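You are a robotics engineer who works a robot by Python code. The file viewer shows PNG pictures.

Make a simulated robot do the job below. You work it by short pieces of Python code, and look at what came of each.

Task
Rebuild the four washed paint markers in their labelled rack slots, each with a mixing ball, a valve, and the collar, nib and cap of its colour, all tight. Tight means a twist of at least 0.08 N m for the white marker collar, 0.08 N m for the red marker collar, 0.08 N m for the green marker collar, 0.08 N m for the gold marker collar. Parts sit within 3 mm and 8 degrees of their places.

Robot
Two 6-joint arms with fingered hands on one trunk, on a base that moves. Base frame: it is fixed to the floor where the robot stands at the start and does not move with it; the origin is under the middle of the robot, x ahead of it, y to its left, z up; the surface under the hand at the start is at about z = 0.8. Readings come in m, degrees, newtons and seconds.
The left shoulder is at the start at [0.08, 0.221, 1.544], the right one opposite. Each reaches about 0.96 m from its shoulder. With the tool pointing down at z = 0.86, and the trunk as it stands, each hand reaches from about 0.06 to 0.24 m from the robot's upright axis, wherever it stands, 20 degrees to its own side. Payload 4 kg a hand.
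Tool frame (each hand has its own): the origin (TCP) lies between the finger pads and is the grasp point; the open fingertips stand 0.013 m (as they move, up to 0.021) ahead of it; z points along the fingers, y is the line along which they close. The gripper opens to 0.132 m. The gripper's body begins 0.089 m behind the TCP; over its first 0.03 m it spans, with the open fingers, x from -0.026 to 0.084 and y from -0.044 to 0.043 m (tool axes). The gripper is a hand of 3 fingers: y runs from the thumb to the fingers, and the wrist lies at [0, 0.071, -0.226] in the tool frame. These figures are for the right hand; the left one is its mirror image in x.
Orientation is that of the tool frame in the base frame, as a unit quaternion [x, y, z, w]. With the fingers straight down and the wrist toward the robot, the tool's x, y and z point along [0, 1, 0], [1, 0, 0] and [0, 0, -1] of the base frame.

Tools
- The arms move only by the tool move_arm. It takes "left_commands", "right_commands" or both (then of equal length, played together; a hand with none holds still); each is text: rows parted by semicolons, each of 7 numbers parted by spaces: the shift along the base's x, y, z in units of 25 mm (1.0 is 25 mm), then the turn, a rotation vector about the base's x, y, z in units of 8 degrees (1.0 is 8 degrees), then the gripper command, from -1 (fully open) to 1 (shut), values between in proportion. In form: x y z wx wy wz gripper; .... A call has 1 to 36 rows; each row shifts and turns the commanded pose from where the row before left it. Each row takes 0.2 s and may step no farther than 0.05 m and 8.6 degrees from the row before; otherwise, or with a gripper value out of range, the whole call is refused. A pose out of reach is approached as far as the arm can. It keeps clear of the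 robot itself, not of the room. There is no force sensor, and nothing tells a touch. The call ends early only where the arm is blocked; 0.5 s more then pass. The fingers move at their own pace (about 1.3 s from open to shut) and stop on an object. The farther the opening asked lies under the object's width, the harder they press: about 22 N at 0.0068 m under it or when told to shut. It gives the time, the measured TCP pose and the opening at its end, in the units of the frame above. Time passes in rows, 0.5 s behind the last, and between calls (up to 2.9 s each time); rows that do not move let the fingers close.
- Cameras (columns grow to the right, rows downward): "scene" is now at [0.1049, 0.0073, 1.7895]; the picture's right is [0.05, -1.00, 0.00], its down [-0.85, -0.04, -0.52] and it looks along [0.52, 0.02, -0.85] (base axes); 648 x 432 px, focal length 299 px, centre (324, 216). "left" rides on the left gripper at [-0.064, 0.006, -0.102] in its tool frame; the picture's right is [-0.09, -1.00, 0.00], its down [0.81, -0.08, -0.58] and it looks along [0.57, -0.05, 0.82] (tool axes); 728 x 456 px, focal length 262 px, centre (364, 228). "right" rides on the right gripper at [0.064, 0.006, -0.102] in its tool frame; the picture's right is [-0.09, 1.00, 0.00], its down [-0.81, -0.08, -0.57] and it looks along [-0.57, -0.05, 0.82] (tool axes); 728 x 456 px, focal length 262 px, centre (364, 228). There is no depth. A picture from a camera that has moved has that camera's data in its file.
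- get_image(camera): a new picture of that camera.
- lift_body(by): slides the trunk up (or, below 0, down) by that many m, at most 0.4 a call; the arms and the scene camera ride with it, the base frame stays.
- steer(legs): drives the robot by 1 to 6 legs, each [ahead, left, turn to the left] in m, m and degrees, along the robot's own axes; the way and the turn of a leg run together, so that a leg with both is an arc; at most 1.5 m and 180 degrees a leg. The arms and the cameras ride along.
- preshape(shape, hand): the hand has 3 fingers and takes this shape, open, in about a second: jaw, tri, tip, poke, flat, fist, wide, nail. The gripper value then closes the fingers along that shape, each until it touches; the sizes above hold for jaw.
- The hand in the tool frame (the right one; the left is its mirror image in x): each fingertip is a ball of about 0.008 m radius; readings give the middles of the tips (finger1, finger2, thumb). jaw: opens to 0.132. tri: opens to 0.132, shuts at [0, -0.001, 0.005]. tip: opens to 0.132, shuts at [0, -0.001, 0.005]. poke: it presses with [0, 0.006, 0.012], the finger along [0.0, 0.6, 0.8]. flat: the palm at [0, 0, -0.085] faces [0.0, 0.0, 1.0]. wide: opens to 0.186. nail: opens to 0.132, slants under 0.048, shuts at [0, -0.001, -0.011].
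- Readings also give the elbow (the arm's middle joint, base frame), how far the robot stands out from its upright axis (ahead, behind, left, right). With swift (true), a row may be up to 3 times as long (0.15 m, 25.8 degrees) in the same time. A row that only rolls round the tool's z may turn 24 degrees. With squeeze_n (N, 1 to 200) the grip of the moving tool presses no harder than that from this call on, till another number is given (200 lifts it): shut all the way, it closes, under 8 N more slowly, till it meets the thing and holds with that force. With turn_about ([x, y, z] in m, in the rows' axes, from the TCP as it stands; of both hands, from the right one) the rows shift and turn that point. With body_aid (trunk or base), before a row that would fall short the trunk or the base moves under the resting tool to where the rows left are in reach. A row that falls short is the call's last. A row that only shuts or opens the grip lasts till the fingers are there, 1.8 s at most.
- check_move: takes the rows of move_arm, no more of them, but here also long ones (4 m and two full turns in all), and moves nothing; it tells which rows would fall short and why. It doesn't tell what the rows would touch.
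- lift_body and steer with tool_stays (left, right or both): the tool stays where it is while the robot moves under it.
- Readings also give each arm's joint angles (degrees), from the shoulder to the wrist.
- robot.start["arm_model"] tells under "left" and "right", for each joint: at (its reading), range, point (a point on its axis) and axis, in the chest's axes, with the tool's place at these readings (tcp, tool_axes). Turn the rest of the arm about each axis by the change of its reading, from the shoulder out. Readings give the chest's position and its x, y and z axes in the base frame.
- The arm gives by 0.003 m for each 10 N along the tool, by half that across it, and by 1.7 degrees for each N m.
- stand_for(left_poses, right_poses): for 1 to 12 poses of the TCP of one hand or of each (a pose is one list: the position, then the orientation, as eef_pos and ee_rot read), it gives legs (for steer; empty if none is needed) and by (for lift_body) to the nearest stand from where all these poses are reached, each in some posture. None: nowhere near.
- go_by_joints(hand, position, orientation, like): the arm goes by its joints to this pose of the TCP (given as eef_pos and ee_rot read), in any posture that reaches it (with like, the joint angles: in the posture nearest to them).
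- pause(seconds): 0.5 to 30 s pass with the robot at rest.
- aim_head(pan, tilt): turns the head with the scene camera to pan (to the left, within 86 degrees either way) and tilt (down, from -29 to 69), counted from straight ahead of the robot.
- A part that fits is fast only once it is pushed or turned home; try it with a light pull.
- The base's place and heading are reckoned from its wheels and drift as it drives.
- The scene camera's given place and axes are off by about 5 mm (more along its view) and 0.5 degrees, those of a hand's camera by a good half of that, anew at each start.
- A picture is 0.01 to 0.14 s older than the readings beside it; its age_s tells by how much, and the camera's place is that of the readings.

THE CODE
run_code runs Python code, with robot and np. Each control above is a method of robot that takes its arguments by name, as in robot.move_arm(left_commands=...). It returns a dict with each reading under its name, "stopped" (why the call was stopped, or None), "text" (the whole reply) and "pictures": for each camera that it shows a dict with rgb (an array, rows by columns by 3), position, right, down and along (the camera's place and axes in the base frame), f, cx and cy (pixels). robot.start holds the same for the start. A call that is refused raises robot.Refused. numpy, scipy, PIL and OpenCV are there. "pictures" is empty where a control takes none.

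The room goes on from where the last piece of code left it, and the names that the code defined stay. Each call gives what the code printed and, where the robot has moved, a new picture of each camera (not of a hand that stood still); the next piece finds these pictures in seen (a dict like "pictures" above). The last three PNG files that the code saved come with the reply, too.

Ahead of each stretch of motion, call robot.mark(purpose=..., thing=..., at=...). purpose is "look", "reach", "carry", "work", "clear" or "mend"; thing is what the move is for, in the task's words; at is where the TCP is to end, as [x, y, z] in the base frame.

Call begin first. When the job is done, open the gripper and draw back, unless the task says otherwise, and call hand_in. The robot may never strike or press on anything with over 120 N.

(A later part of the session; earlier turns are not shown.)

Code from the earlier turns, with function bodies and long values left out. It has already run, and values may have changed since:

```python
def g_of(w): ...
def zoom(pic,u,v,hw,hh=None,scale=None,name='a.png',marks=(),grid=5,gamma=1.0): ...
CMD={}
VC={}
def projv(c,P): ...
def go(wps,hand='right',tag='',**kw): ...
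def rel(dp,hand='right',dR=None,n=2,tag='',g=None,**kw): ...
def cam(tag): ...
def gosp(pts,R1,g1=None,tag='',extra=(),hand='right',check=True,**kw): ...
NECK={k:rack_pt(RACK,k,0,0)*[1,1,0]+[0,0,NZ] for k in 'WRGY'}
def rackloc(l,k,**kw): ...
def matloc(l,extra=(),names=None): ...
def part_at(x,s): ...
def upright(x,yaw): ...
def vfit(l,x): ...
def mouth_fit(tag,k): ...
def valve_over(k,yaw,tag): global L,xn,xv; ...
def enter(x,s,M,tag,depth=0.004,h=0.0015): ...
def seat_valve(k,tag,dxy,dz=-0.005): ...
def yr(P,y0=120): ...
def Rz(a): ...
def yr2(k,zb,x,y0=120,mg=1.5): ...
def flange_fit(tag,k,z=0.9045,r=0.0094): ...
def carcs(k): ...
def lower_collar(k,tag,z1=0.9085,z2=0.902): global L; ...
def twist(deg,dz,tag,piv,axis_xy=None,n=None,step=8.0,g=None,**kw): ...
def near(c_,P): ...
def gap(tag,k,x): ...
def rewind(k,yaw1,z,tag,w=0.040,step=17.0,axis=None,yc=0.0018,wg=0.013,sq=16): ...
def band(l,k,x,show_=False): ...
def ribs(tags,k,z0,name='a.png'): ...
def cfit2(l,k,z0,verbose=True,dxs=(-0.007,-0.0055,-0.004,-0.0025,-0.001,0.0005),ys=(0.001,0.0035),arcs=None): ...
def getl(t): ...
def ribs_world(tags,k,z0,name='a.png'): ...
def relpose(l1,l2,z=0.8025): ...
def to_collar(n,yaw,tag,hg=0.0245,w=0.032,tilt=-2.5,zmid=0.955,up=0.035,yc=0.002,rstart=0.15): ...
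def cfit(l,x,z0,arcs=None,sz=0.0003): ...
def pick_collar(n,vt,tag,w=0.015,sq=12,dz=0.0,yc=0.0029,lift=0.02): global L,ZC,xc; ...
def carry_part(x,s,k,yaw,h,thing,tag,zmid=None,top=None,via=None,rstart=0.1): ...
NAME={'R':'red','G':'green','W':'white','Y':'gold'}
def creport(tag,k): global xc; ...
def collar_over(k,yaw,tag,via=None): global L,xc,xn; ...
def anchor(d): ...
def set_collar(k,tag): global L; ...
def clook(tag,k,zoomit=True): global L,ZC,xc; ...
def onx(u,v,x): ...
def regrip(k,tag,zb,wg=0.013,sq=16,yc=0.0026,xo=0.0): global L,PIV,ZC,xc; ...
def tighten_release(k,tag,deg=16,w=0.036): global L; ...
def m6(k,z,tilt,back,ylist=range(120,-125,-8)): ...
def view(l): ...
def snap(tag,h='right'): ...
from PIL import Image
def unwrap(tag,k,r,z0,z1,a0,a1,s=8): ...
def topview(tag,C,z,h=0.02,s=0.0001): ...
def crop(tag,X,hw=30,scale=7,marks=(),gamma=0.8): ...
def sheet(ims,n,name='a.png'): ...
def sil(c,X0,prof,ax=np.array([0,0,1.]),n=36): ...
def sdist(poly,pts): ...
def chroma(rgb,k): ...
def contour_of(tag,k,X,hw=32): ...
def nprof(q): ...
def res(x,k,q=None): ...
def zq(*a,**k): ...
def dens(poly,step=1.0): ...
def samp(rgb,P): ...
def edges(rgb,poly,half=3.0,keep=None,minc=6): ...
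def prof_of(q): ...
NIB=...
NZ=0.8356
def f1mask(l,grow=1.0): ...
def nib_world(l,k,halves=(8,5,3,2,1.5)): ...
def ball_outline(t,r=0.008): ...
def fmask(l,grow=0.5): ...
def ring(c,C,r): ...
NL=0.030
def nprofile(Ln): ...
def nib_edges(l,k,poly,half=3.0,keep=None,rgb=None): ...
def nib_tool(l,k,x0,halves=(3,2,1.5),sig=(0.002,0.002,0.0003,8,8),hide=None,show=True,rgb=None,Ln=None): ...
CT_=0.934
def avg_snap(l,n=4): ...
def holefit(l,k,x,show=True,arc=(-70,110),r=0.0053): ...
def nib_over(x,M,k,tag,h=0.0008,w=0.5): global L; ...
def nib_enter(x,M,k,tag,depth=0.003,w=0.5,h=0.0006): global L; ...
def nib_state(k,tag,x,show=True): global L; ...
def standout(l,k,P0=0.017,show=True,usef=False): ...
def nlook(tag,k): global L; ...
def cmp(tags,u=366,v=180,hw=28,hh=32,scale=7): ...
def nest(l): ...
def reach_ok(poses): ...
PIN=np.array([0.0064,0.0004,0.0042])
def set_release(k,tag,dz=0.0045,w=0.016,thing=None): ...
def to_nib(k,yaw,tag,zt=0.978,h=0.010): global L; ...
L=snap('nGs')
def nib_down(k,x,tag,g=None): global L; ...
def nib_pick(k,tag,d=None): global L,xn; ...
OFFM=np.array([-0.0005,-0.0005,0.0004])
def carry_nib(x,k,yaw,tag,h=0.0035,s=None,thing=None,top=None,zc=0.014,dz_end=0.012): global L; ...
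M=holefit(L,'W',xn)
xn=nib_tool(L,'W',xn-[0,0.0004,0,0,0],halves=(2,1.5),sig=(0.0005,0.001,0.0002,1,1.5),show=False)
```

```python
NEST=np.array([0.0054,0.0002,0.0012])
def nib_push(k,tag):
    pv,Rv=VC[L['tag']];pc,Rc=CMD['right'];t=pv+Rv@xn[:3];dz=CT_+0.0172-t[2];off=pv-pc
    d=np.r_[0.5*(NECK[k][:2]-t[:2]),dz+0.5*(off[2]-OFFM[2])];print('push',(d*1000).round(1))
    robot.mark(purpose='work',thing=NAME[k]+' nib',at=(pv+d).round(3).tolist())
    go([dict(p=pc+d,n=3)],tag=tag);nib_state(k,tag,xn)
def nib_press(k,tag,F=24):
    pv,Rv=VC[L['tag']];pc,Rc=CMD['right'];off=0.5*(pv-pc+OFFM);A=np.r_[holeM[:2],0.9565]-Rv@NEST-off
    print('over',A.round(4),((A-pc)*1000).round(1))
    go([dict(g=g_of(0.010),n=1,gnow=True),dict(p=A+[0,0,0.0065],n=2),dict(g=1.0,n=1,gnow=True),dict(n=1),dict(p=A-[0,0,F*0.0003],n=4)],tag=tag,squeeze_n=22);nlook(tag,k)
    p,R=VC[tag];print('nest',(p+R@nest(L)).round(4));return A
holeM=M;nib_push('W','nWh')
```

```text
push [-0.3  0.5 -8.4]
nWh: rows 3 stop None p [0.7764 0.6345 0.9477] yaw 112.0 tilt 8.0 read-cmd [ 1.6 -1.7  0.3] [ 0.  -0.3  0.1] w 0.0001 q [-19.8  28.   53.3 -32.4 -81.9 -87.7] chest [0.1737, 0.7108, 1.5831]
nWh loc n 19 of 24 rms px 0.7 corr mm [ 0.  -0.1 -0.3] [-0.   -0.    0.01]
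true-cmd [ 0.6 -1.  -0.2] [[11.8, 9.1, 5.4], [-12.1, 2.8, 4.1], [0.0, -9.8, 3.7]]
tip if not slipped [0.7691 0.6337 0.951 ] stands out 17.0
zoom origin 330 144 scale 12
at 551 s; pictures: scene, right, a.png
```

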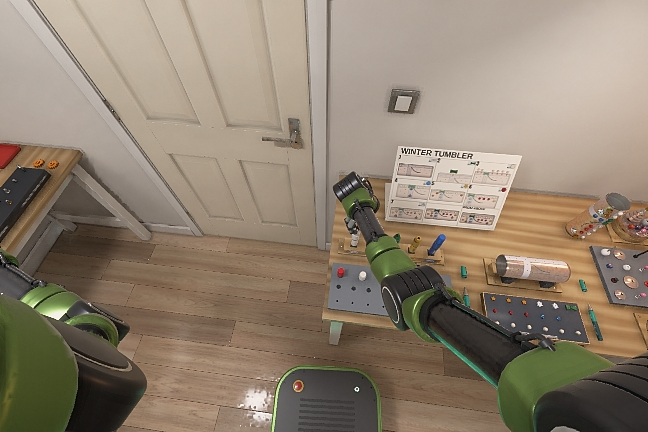

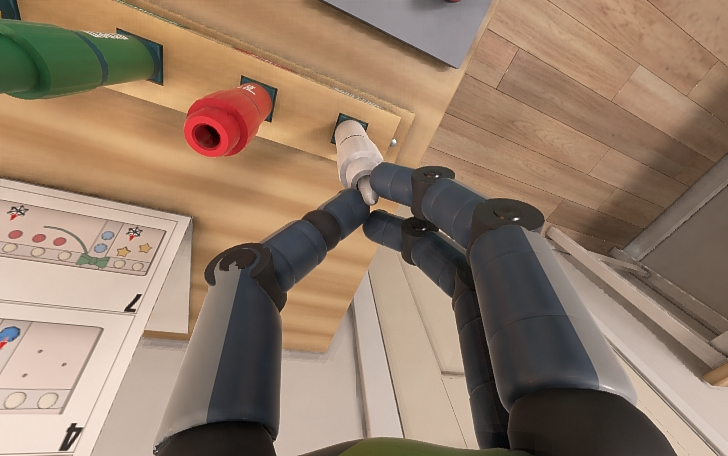

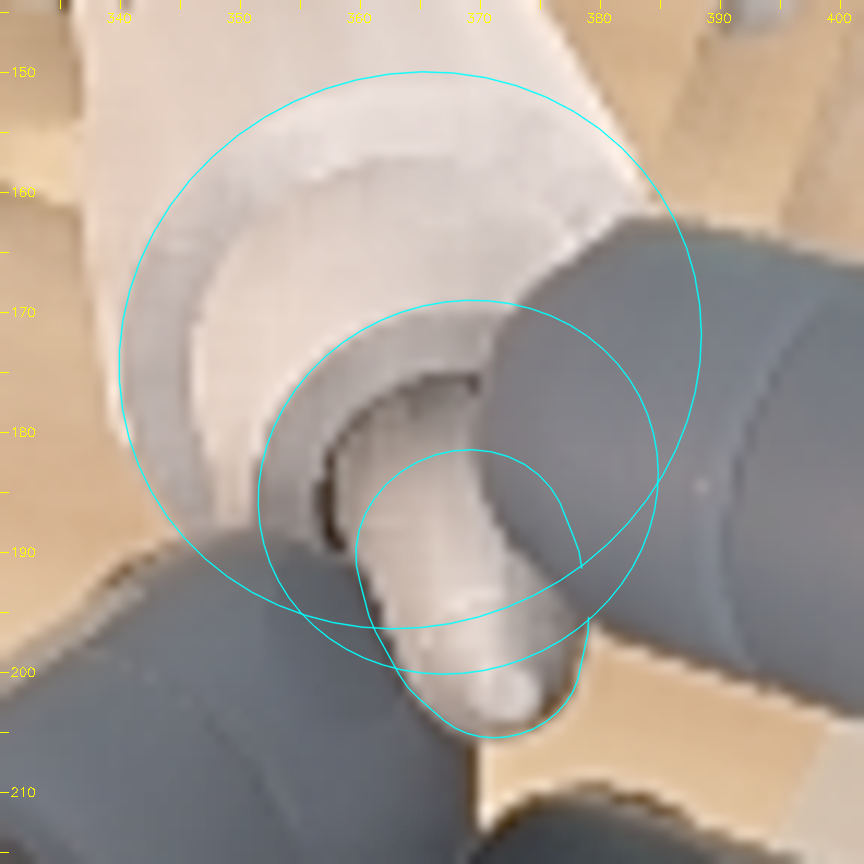

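```python
A=nib_press('W','nWn');cmp(['nWh','nWn'])
```

```text
over [0.7741 0.6362 0.9575] [-0.6  0.  10.1]
nWn: rows 9 stop None p [0.7744 0.6354 0.9502] yaw 112.0 tilt 7.9 read-cmd [ 0.3 -0.8 -0.1] [-0.1 -0.2  0.1] w 0.0001 q [-19.8  27.7  54.3 -32.4 -82.5 -88. ] chest [0.174, 0.7106, 1.5831]
nWn loc n 21 of 24 rms px 0.6 corr mm [ 0.5 -0.3  0.1] [-0.03 -0.03  0.05]
z 0.9499 true-cmd [ 0.1 -0.7 -0.4] [[12.0, -3.6, 1.1], [-12.4, 0.5, 5.0], [0.0, -1.1, 1.3]]
nest [0.77   0.6316 0.9485]
at 555 s; pictures: scene, a.png
```

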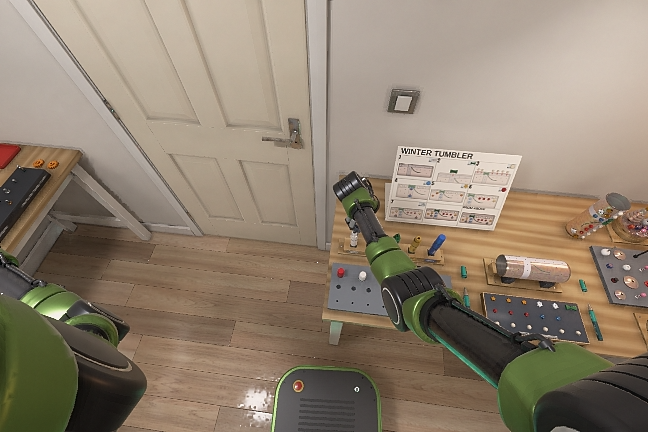

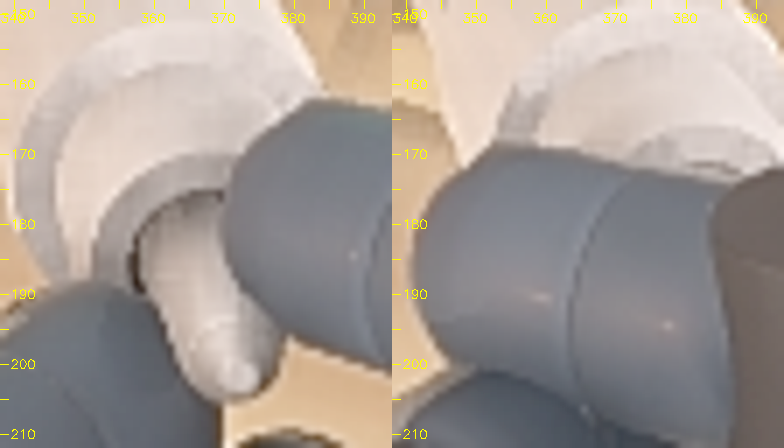

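```python
c=cam('nWn');zoom(L['pic'],385,170,70,70,scale=6,gamma=0.8,marks=[ring(c,np.r_[holeM[:2],CT_],0.0081),ring(c,np.r_[holeM[:2],0.9205],0.0128),projv(c,np.r_[holeM[:2],0.9493][None])]);
```

```text
zoom origin 315 100 scale 6
at 555 s; pictures: a.png
```

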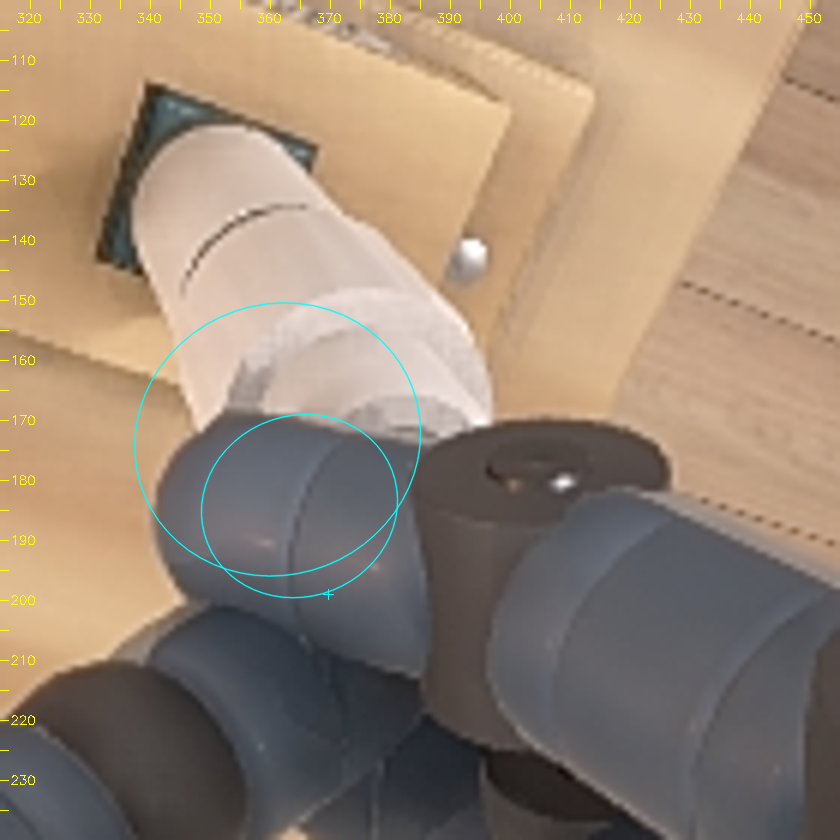

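```python
pc,Rc=CMD['right'];robot.mark(purpose='mend',thing='white nib',at=[0.775,0.636,0.952])
go([dict(p=pc+[0.0004,0,0.016],n=4),dict(g=g_of(0.016),n=1,gnow=True)],tag='nWo');nlook('nWo','W');tip=standout(L,'W',0.016)
```

```text
nWo: rows 5 stop None p [0.7765 0.6362 0.9663] yaw 112.1 tilt 8.0 read-cmd [ 2. -0. -0.] [-0.  -0.2  0.2] w 0.0152 q [-19.8  27.   58.2 -32.2 -85.2 -89.8] chest [0.174, 0.7108, 1.5831]
nWo loc n 19 of 24 rms px 0.52 corr mm [-0.2 -1.  -0. ] [-0.05  0.02  0.  ]
z 0.9657 true-cmd [ 0.3 -1.1 -0.6] [[11.7, 16.4, 5.5], [-11.9, 15.6, 4.3], [0.5, -17.2, 3.9]]
hole [0.7696 0.6338 0.934  0.0053] score 84.5 vs neck [ 0.8 -0.6] nib bottom - hole [-1.1  0.1  5.5] axis [-0.002  0.009 -1.   ]
stands out 15.4 n 22 med 0.22 tip in tool [ 5.1 -1.6 16.3]
zoom origin 332 148 scale 13
at 557 s; pictures: scene, right, a.png
```

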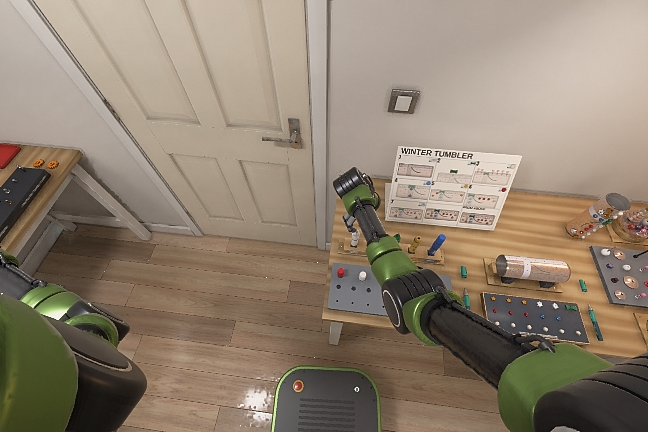

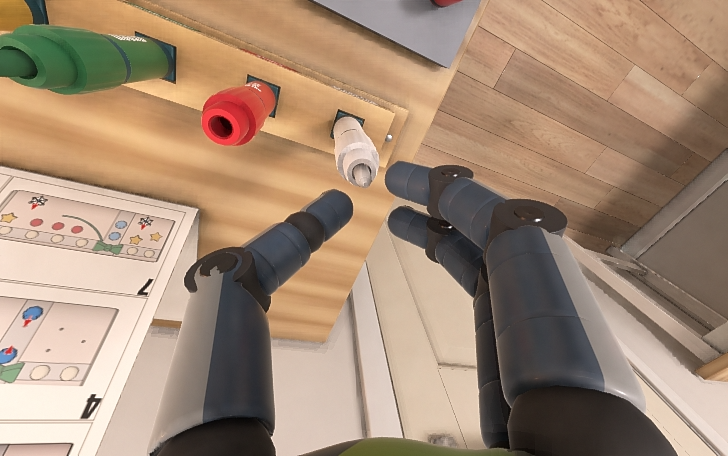

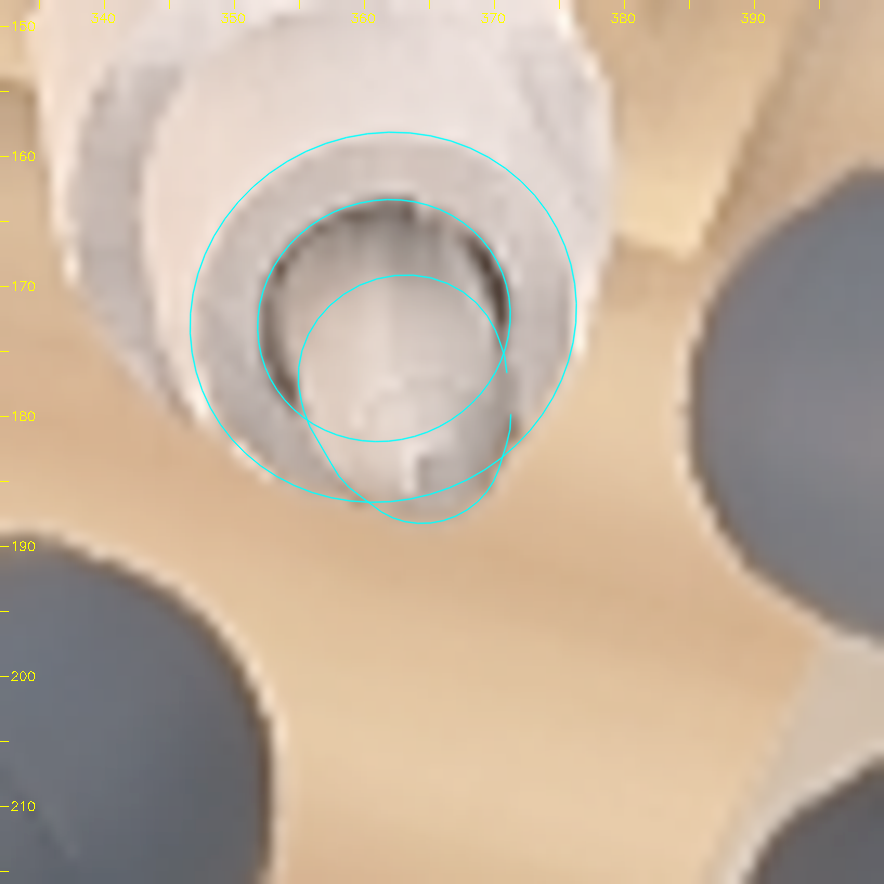

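```python
def nib_seat(k,tag,tip,s=0.0048,F=18,sq=20,gopen=False):
    global L
    pv,Rv=VC[L['tag']];pc,Rc=CMD['right'];off=pv-pc;d=(tip-[0,0,s])-(pv+Rv@PIN)+0.5*(off-OFFM);print('shift',(d*1000).round(1))
    robot.mark(purpose='work',thing=NAME[k]+' nib',at=(pv+d).round(3).tolist())
    w=[dict(g=g_of(0.010),n=1,gnow=True)] if gopen else []
    go(w+[dict(p=pc+d,g=g_of(0.010),n=3 if np.linalg.norm(d)>0.008 else 1),dict(n=1)],tag=tag+'p');L=snap(tag+'p');p,R=rackloc(L,k);avg_snap(L,2);tip=standout(L,k,tip[2]-CT_)
    gp=R.T@(tip-[0,0,s]-p);print('grip point',(gp*1000).round(1));return gp
gp=nib_seat('W','nW',tip)
```

```text
shift [  1.6  -0.2 -17.6]
nWp: rows 4 stop None p [0.7765 0.635  0.9472] yaw 112.1 tilt 8.0 read-cmd [ 0.4 -1.1 -1.5] [-0.  -0.2  0.2] w 0.0083 q [-19.8  28.1  53.2 -32.4 -81.9 -87.7] chest [0.174, 0.7108, 1.5831]
nWp loc n 20 of 24 rms px 0.57 corr mm [ 0.4 -0.7 -0.1] [-0.03 -0.03  0.  ]
hole [0.7696 0.6341 0.934  0.0053] score 43.1 vs neck [ 0.8 -0.3] nib bottom - hole [ -0.1  -0.  -12.3] axis [-0.001  0.009 -1.   ]
stands out 15.4 n 27 med 0.01 tip in tool [ 6.2  1.3 -1.3]
zoom origin 332 148 scale 13
grip point [6.1 0.7 3.5]
at 558 s; pictures: scene, right, a.png
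```

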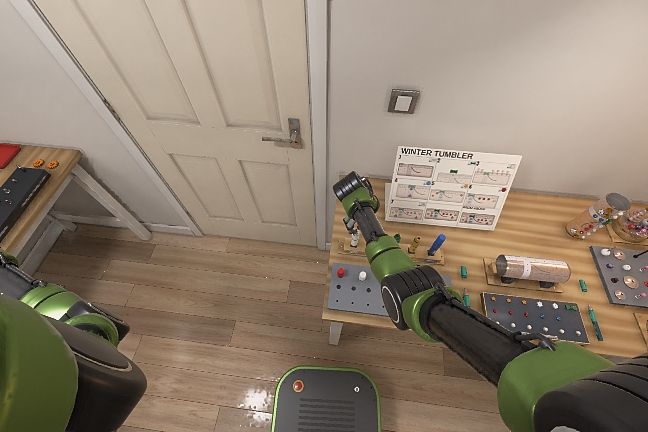

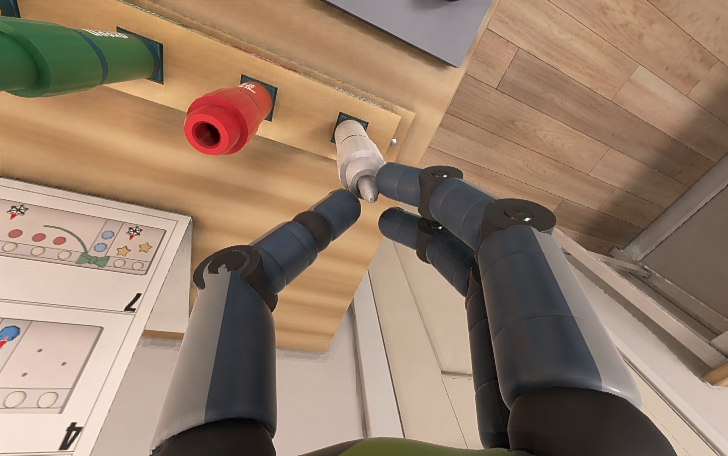

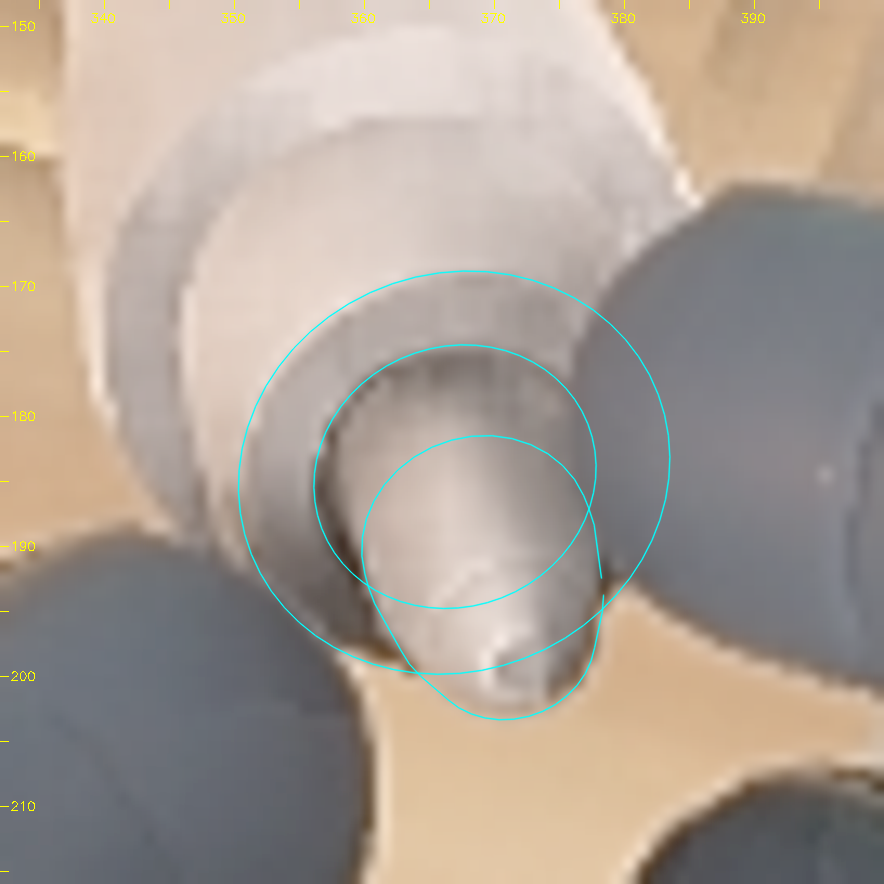

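```python
def nib_press_pull(k,tag,dz=0.006,sq=18,up=0.003):
    pc,Rc=CMD['right'];z0=VC[L['tag']][0][2]
    go([dict(g=g_of(0.0),n=1,gnow=True),dict(n=1),dict(p=pc-[0,0,dz],n=3)],tag=tag+'q',squeeze_n=sq);nlook(tag+'q',k);z1=VC[tag+'q'][0][2]
    go([dict(p=np.r_[pc[:2],z1+up+0.0005],n=3)],tag=tag+'r');nlook(tag+'r',k);z2=VC[tag+'r'][0][2];print('down',round((z0-z1)*1000,1),'up',round((z2-z1)*1000,1))
    cmp([tag+'p',tag+'q',tag+'r'],v=165,hh=50,hw=36,scale=6)
nib_press_pull('W','nW')
```

```text
nWq: rows 5 stop None p [0.7782 0.6351 0.9469] yaw 112.0 tilt 7.8 read-cmd [ 2.1 -1.   4.2] [-0.1 -0.5  0.1] w 0.0009 q [-19.8  28.7  51.9 -32.5 -81.4 -87.3] chest [0.1725, 0.7101, 1.5838]
nWq loc n 19 of 24 rms px 0.26 corr mm [-0.2  0.  -0.1] [ 0.    0.02 -0.  ]
z 0.9467 true-cmd [ 0.7 -0.   4. ] [[12.5, 9.7, 6.1], [-11.5, -0.4, 1.8], [0.4, -5.8, 2.1]]
nWr: rows 3 stop None p [0.7774 0.6351 0.95  ] yaw 112.1 tilt 7.9 read-cmd [ 1.3 -1.  -0.2] [-0.1 -0.3  0.2] w 0.0002 q [-19.8  28.1  53.7 -32.4 -82.3 -88. ] chest [0.1754, 0.7106, 1.5837]
nWr loc n 19 of 24 rms px 0.16 corr mm [ 0.  -0.1  0.1] [-0.02 -0.    0.01]
z 0.9499 true-cmd [ 0.2 -0.5 -0.3] [[12.5, 9.7, 6.1], [-12.7, 0.3, 1.8], [0.4, -5.8, 2.1]]
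down 1.2 up 3.2
at 562 s; pictures: scene, right, a.png
```

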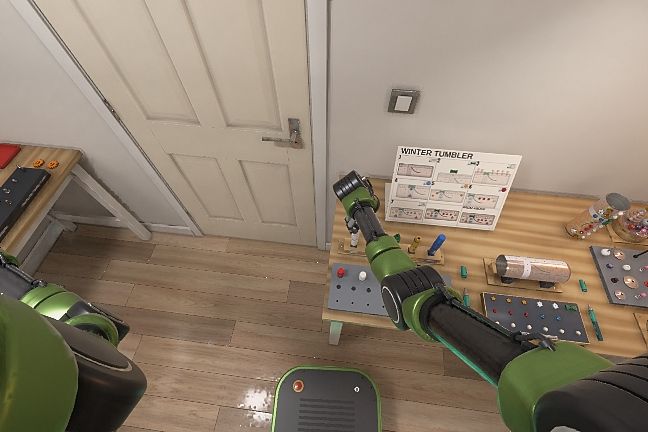

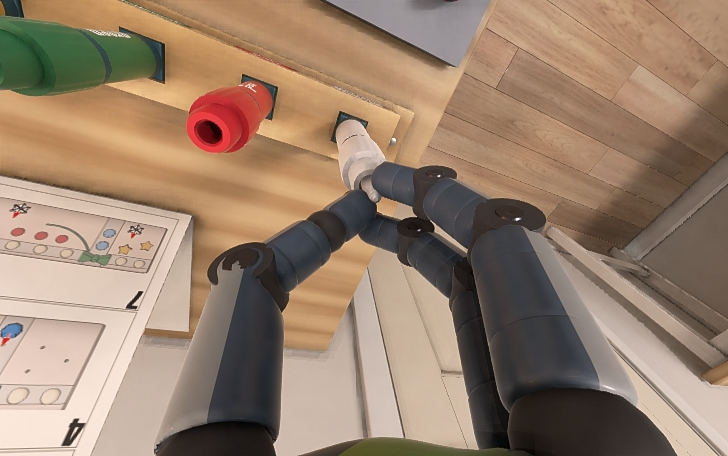

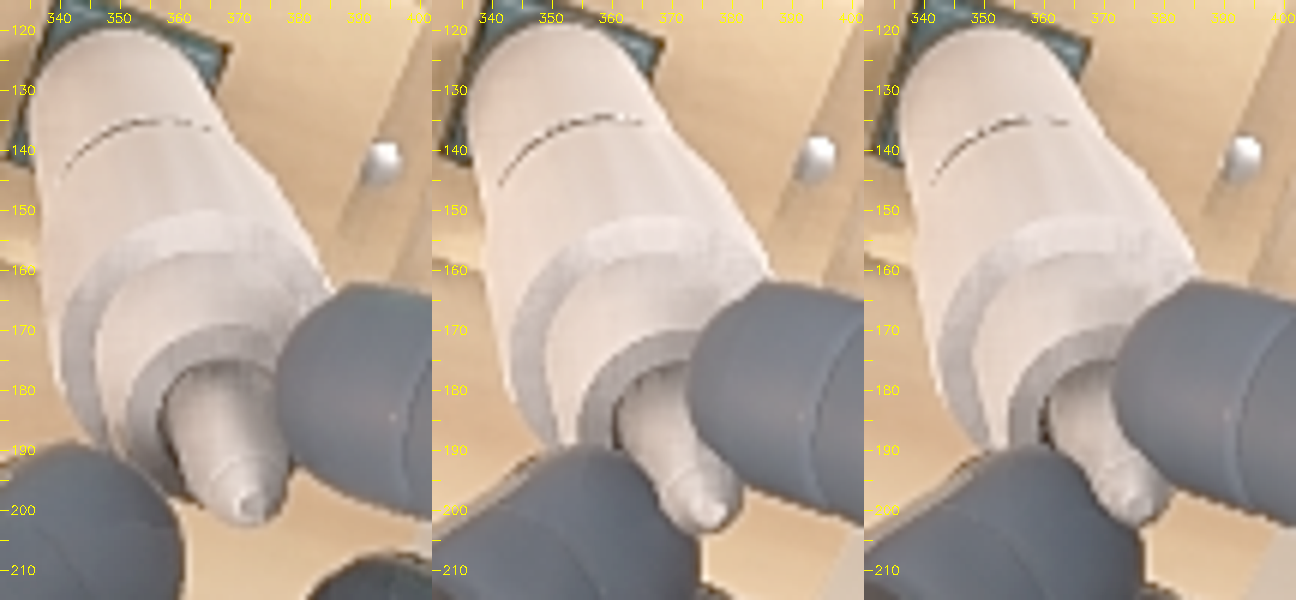

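```python
set_release('W','nWs',dz=0.004);L=snap('nWs');rackloc(L,'W');avg_snap(L,3);standout(L,'W',0.0155);Image.open('a.png').save('b.png')
x=to_nib('Y',120,'nYa',zt=0.982)
```

```text
nWs: rows 3 stop None p [0.7755 0.6354 0.9472] yaw 112.1 tilt 7.9 read-cmd [-0.6 -0.7  1. ] [-0.1 -0.3  0.2] w 0.0161 q [-19.8  28.2  53.1 -32.5 -81.8 -87.7] chest [0.1753, 0.7106, 1.5837]
nWs loc n 17 of 24 rms px 0.51 corr mm [ 0.4 -0.1  0.1] [-0.02 -0.03  0.  ]
hole [0.7691 0.6351 0.934  0.0053] score 77.1 vs neck [0.3 0.7] nib bottom - hole [  0.2  -0.9 -12.9] axis [-0.     0.007 -1.   ]
stands out 15.5 n 27 med 0.12 tip in tool [ 6.1  2.4 -1.8]
zoom origin 332 148 scale 13
nYa: rows 17 stop None p [0.5475 0.3777 0.8422] yaw 119.9 tilt 6.3 read-cmd [ 1.2 -0.6 -0.5] [ 0.2  0.2 -0.1] w 0.0154 q [  14.5  -11.3   84.6  -30.   -52.3 -120.3] chest [0.1724, 0.7084, 1.5839]
['h1', 'h2', 'h3']
nYa loc 3 rms px 0.12 corr [-0.2 -0.2 -0.3] [-0.    0.    0.05] true-cmd [ 0.4 -0.1 -1.1]
nib Y [0.539  0.3751 0.8356] n 40 med 0.21
true-cmd [ 0.4 -0.1 -1.1] [[13.0, 15.9, 4.9], [-11.7, 15.6, 5.0], [0.3, -17.4, 4.1]] nib in tool [8.2 0.5 6.1]
zoom origin 317 140 scale 8
at 568 s; pictures: scene, right, b.png, a.png
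```

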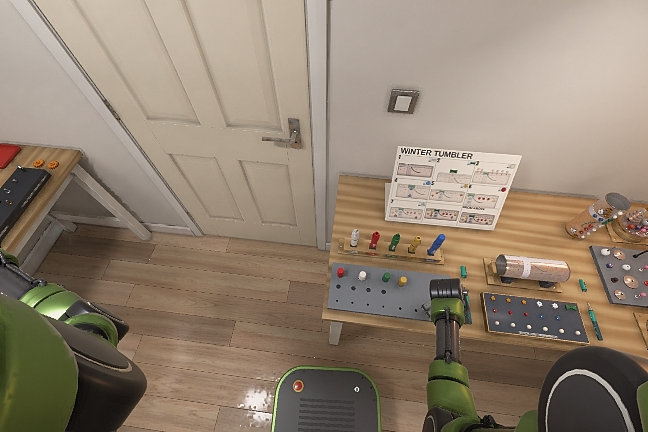

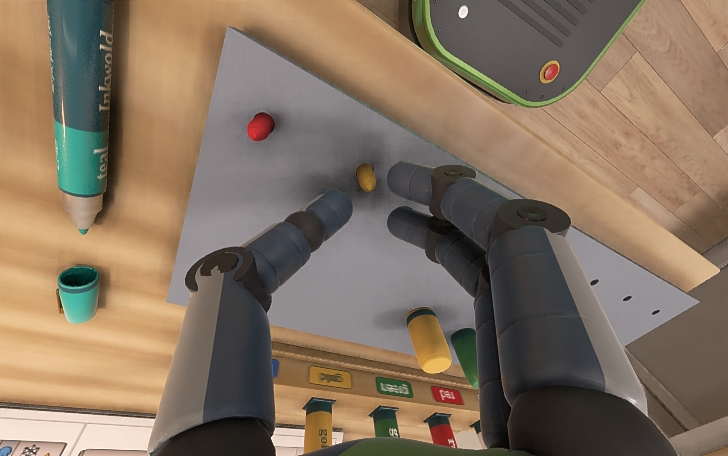

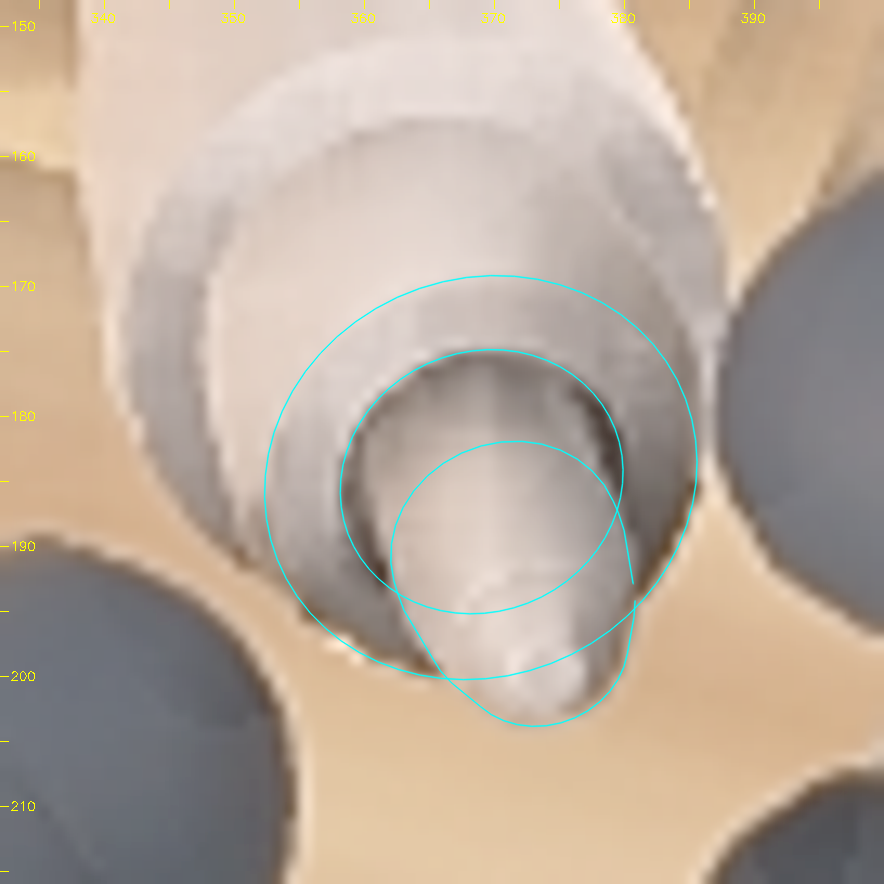

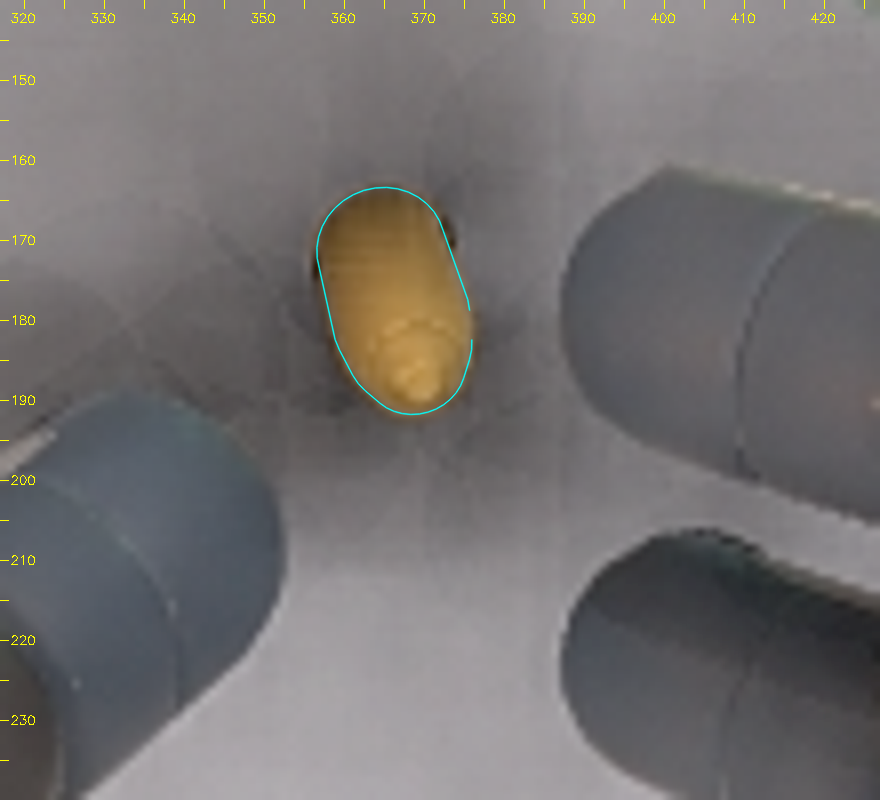

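```python
SG=0.0058;OFFP=np.array([-0.0002,-0.0005,-0.0007]);PIN=np.array([0.0064,0.0007,0.0042])
x=nib_down('Y',x,'nYb')
```

```text
shift [-1.3 -0.7 -7.9]
nYb: rows 3 stop None p [0.546  0.3767 0.8349] yaw 119.9 tilt 6.3 read-cmd [ 1.  -0.9  0.1] [ 0.2  0.2 -0.1] w 0.0125 q [  14.7  -10.9   82.9  -30.5  -51.  -119.6] chest [0.1724, 0.7084, 1.5839]
['h1', 'h2', 'h3']
nYb loc 3 rms px 0.06 corr [ 0.3 -0.3 -0.4] [-0.02 -0.   -0.03] true-cmd [-0.4 -0.7 -0.7]
nib Y [0.5386 0.3745 0.8356] n 45 med 0.26
true-cmd [-0.4 -0.7 -0.7] [[12.2, 13.8, 4.4], [-12.4, 14.0, 6.5], [0.1, -14.9, 4.3]] grip point in tool [6.4 0.5 4.3]
zoom origin 327 155 scale 10
at 569 s; pictures: scene, right, a.png
```

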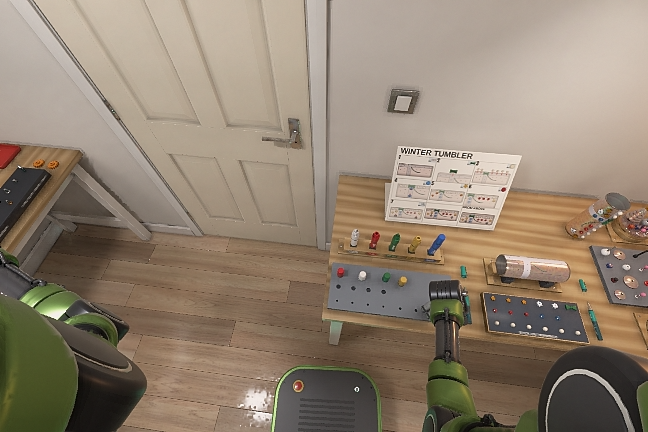

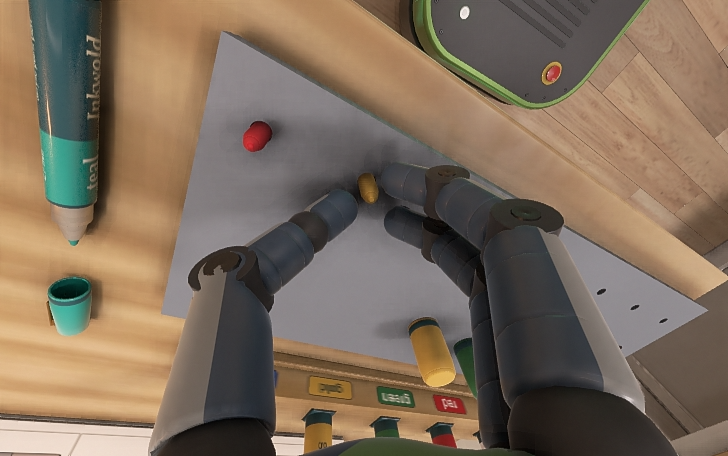

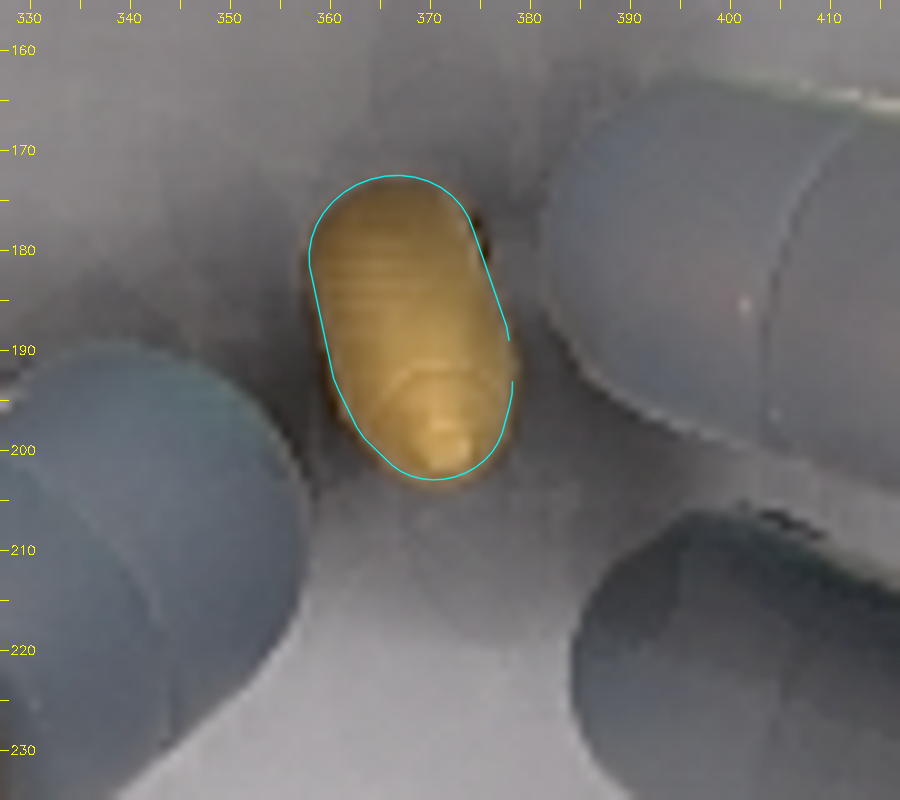

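```python
nib_pick('Y','nY')
```

```text
nYc: rows 3 stop None p [0.5459 0.3768 0.8349] yaw 119.9 tilt 6.3 read-cmd [ 0.9 -0.8  0.1] [ 0.2  0.2 -0.1] w 0.0021 q [  14.7  -11.    82.9  -30.5  -51.  -119.6] chest [0.1724, 0.7083, 1.5839]
['h1', 'h2', 'h3']
nYc loc 3 rms px 0.09 corr [ 0.4 -0.4 -0.5] [-0.01 -0.   -0.03] true-cmd [-0.4 -0.6 -0.7]
tip z in tool -1.4 [[11.7, 8.2, 5.6], [-12.2, 4.1, 3.0], [-0.2, -8.1, 3.0]]
nYd: rows 4 stop None p [0.5447 0.3761 0.8565] yaw 119.9 tilt 6.3 read-cmd [-0.3 -1.5 -0.3] [ 0.2  0.2 -0.1] w 0.0021 q [  14.8  -12.3   88.2  -29.   -54.4 -122.1] chest [0.1723, 0.7084, 1.5839]
['h1', 'h2', 'h3']
nYd loc 3 rms px 0.06 corr [ 0.2 -0.2 -0.2] [-0.01 -0.   -0.02] true-cmd [-0.3 -0.7 -0.2]
[[11.7, 8.2, 5.6], [-12.2, 4.1, 3.0], [-0.2, -8.1, 3.0]]
nib tip [ 5.7  2.2 -1.4] tilt [-0.7 -7.6] bottom [ 5.4 -1.8 28.4] n 37 med 0.01
zoom origin 334 149 scale 13
at 572 s; pictures: scene, right, a.png
```

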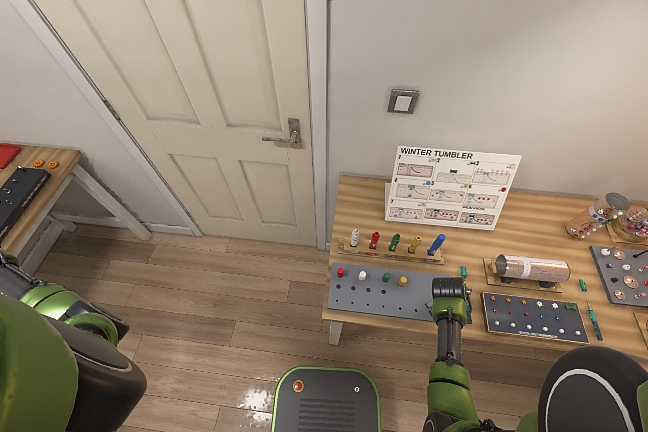

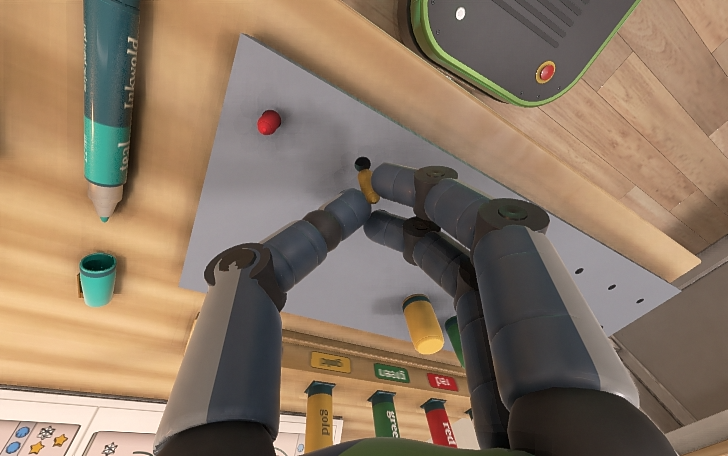

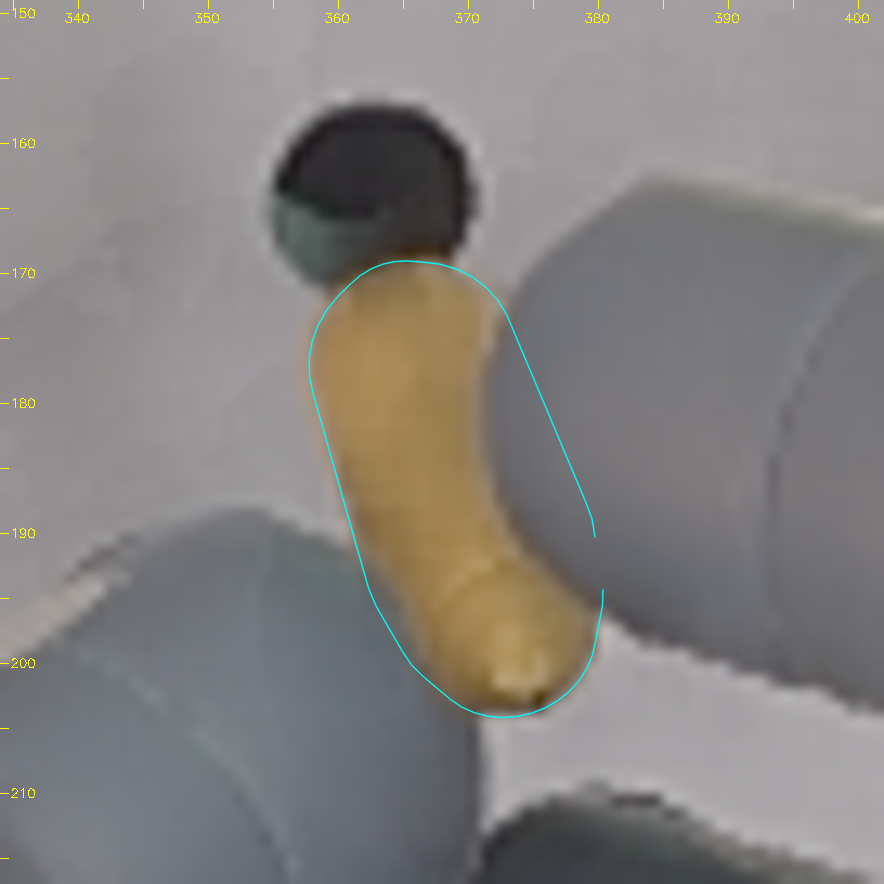

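```python
OFFM=np.array([-0.0002,-0.0006,0.0001])
carry_nib(xn,'Y',120,'nYe');xn=nib_tool(L,'Y',xn,halves=(2,1.5),sig=(0.0005,0.001,0.0002,1,1.5),show=False);M=holefit(L,'Y',xn)
```

```text
nYe: rows 12 stop None p [0.7596 0.4269 0.9659] yaw 119.9 tilt 7.6 read-cmd [ 0.1 -0.4  0.2] [-0.1 -0.  -0. ] w 0.002 q [   2.9   17.2   73.   -28.4  -73.6 -118.9] chest [0.1737, 0.709, 1.5845]
nYe loc n 22 of 24 rms px 0.6 corr mm [-0.  -0.1  0.6] [-0.03  0.    0.02]
true-cmd [-0.8 -0.2  0.9] [[11.7, 8.2, 5.6], [-12.2, 4.1, 3.0], [-0.2, -8.1, 3.0]]
nib tip [ 5.8  2.2 -1.4] tilt [-0.5 -7.6] bottom [ 5.6 -1.8 28.4] n 38 med 0.04
hole [0.7535 0.4257 0.934  0.0053] score 115.9 vs neck [0.2 0.2] nib bottom - hole [-0.9  0.   4.2] axis [-0.003 -0.004 -1.   ]
zoom origin 330 144 scale 13
at 575 s; pictures: scene, right, a.png
```

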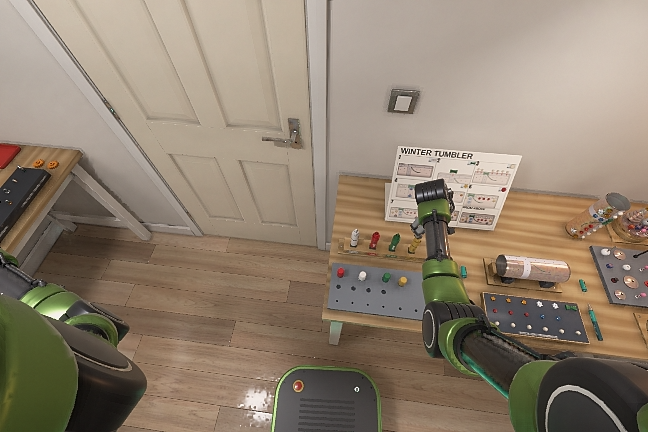

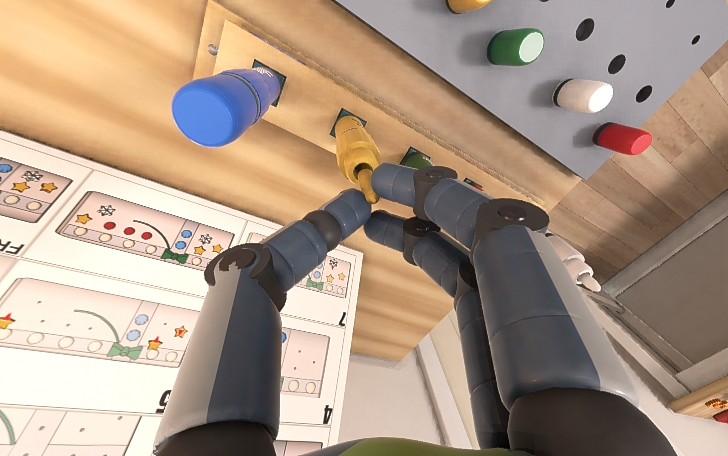

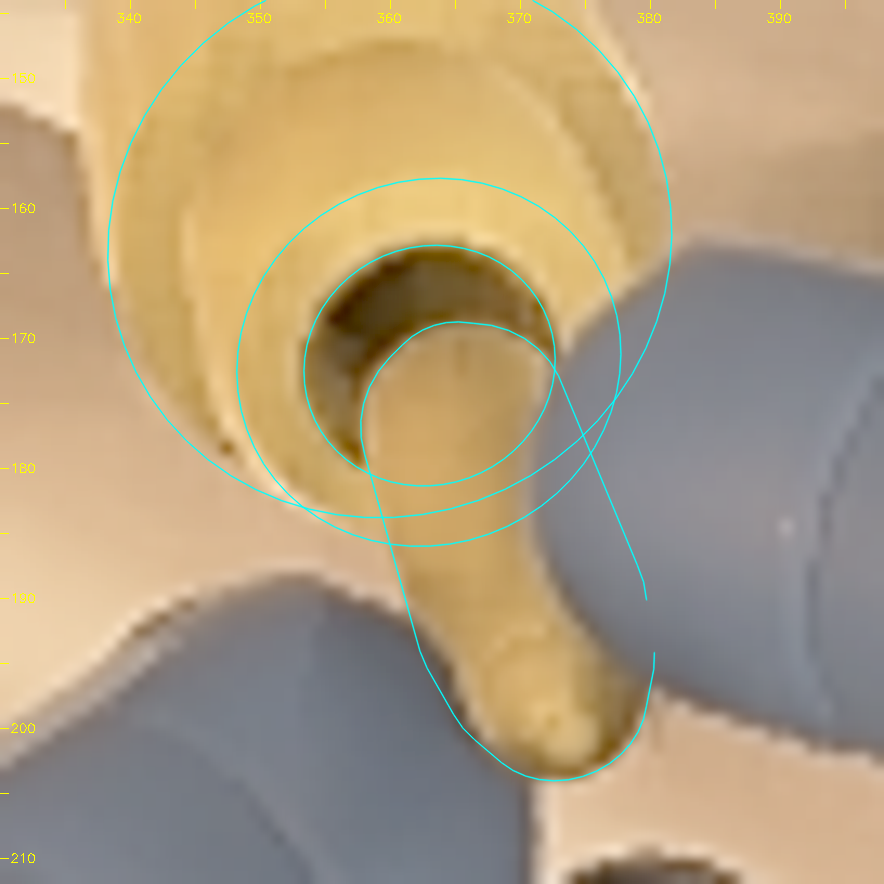

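```python
nib_enter(xn,M,'Y','nYg',depth=0.006);M3=holefit(L,'Y',xn)
```

```text
shift [ 0.6  0.2 -3.9]
nYg: rows 4 stop None p [0.7614 0.4263 0.9562] yaw 119.9 tilt 7.6 read-cmd [ 1.3 -1.1  0.4] [-0.1 -0.  -0. ] w 0.002 q [   2.9   17.7   70.6  -28.6  -72.  -118. ] chest [0.1739, 0.709, 1.5845]
nYg loc n 20 of 24 rms px 0.44 corr mm [0.  0.4 0.3] [ 0.02 -0.   -0.01]
true-cmd [ 0.3 -0.7  0.1] [[11.7, 8.2, 5.6], [-12.2, 4.1, 3.0], [-0.2, -8.1, 3.0]]
hole [0.7545 0.4254 0.934  0.0053] score 75.8 vs neck [ 1.1 -0.1] nib bottom - hole [-0.2  0.  -6.4] axis [-0.004 -0.003 -1.   ]
zoom origin 330 144 scale 13
at 576 s; pictures: scene, right, a.png
```

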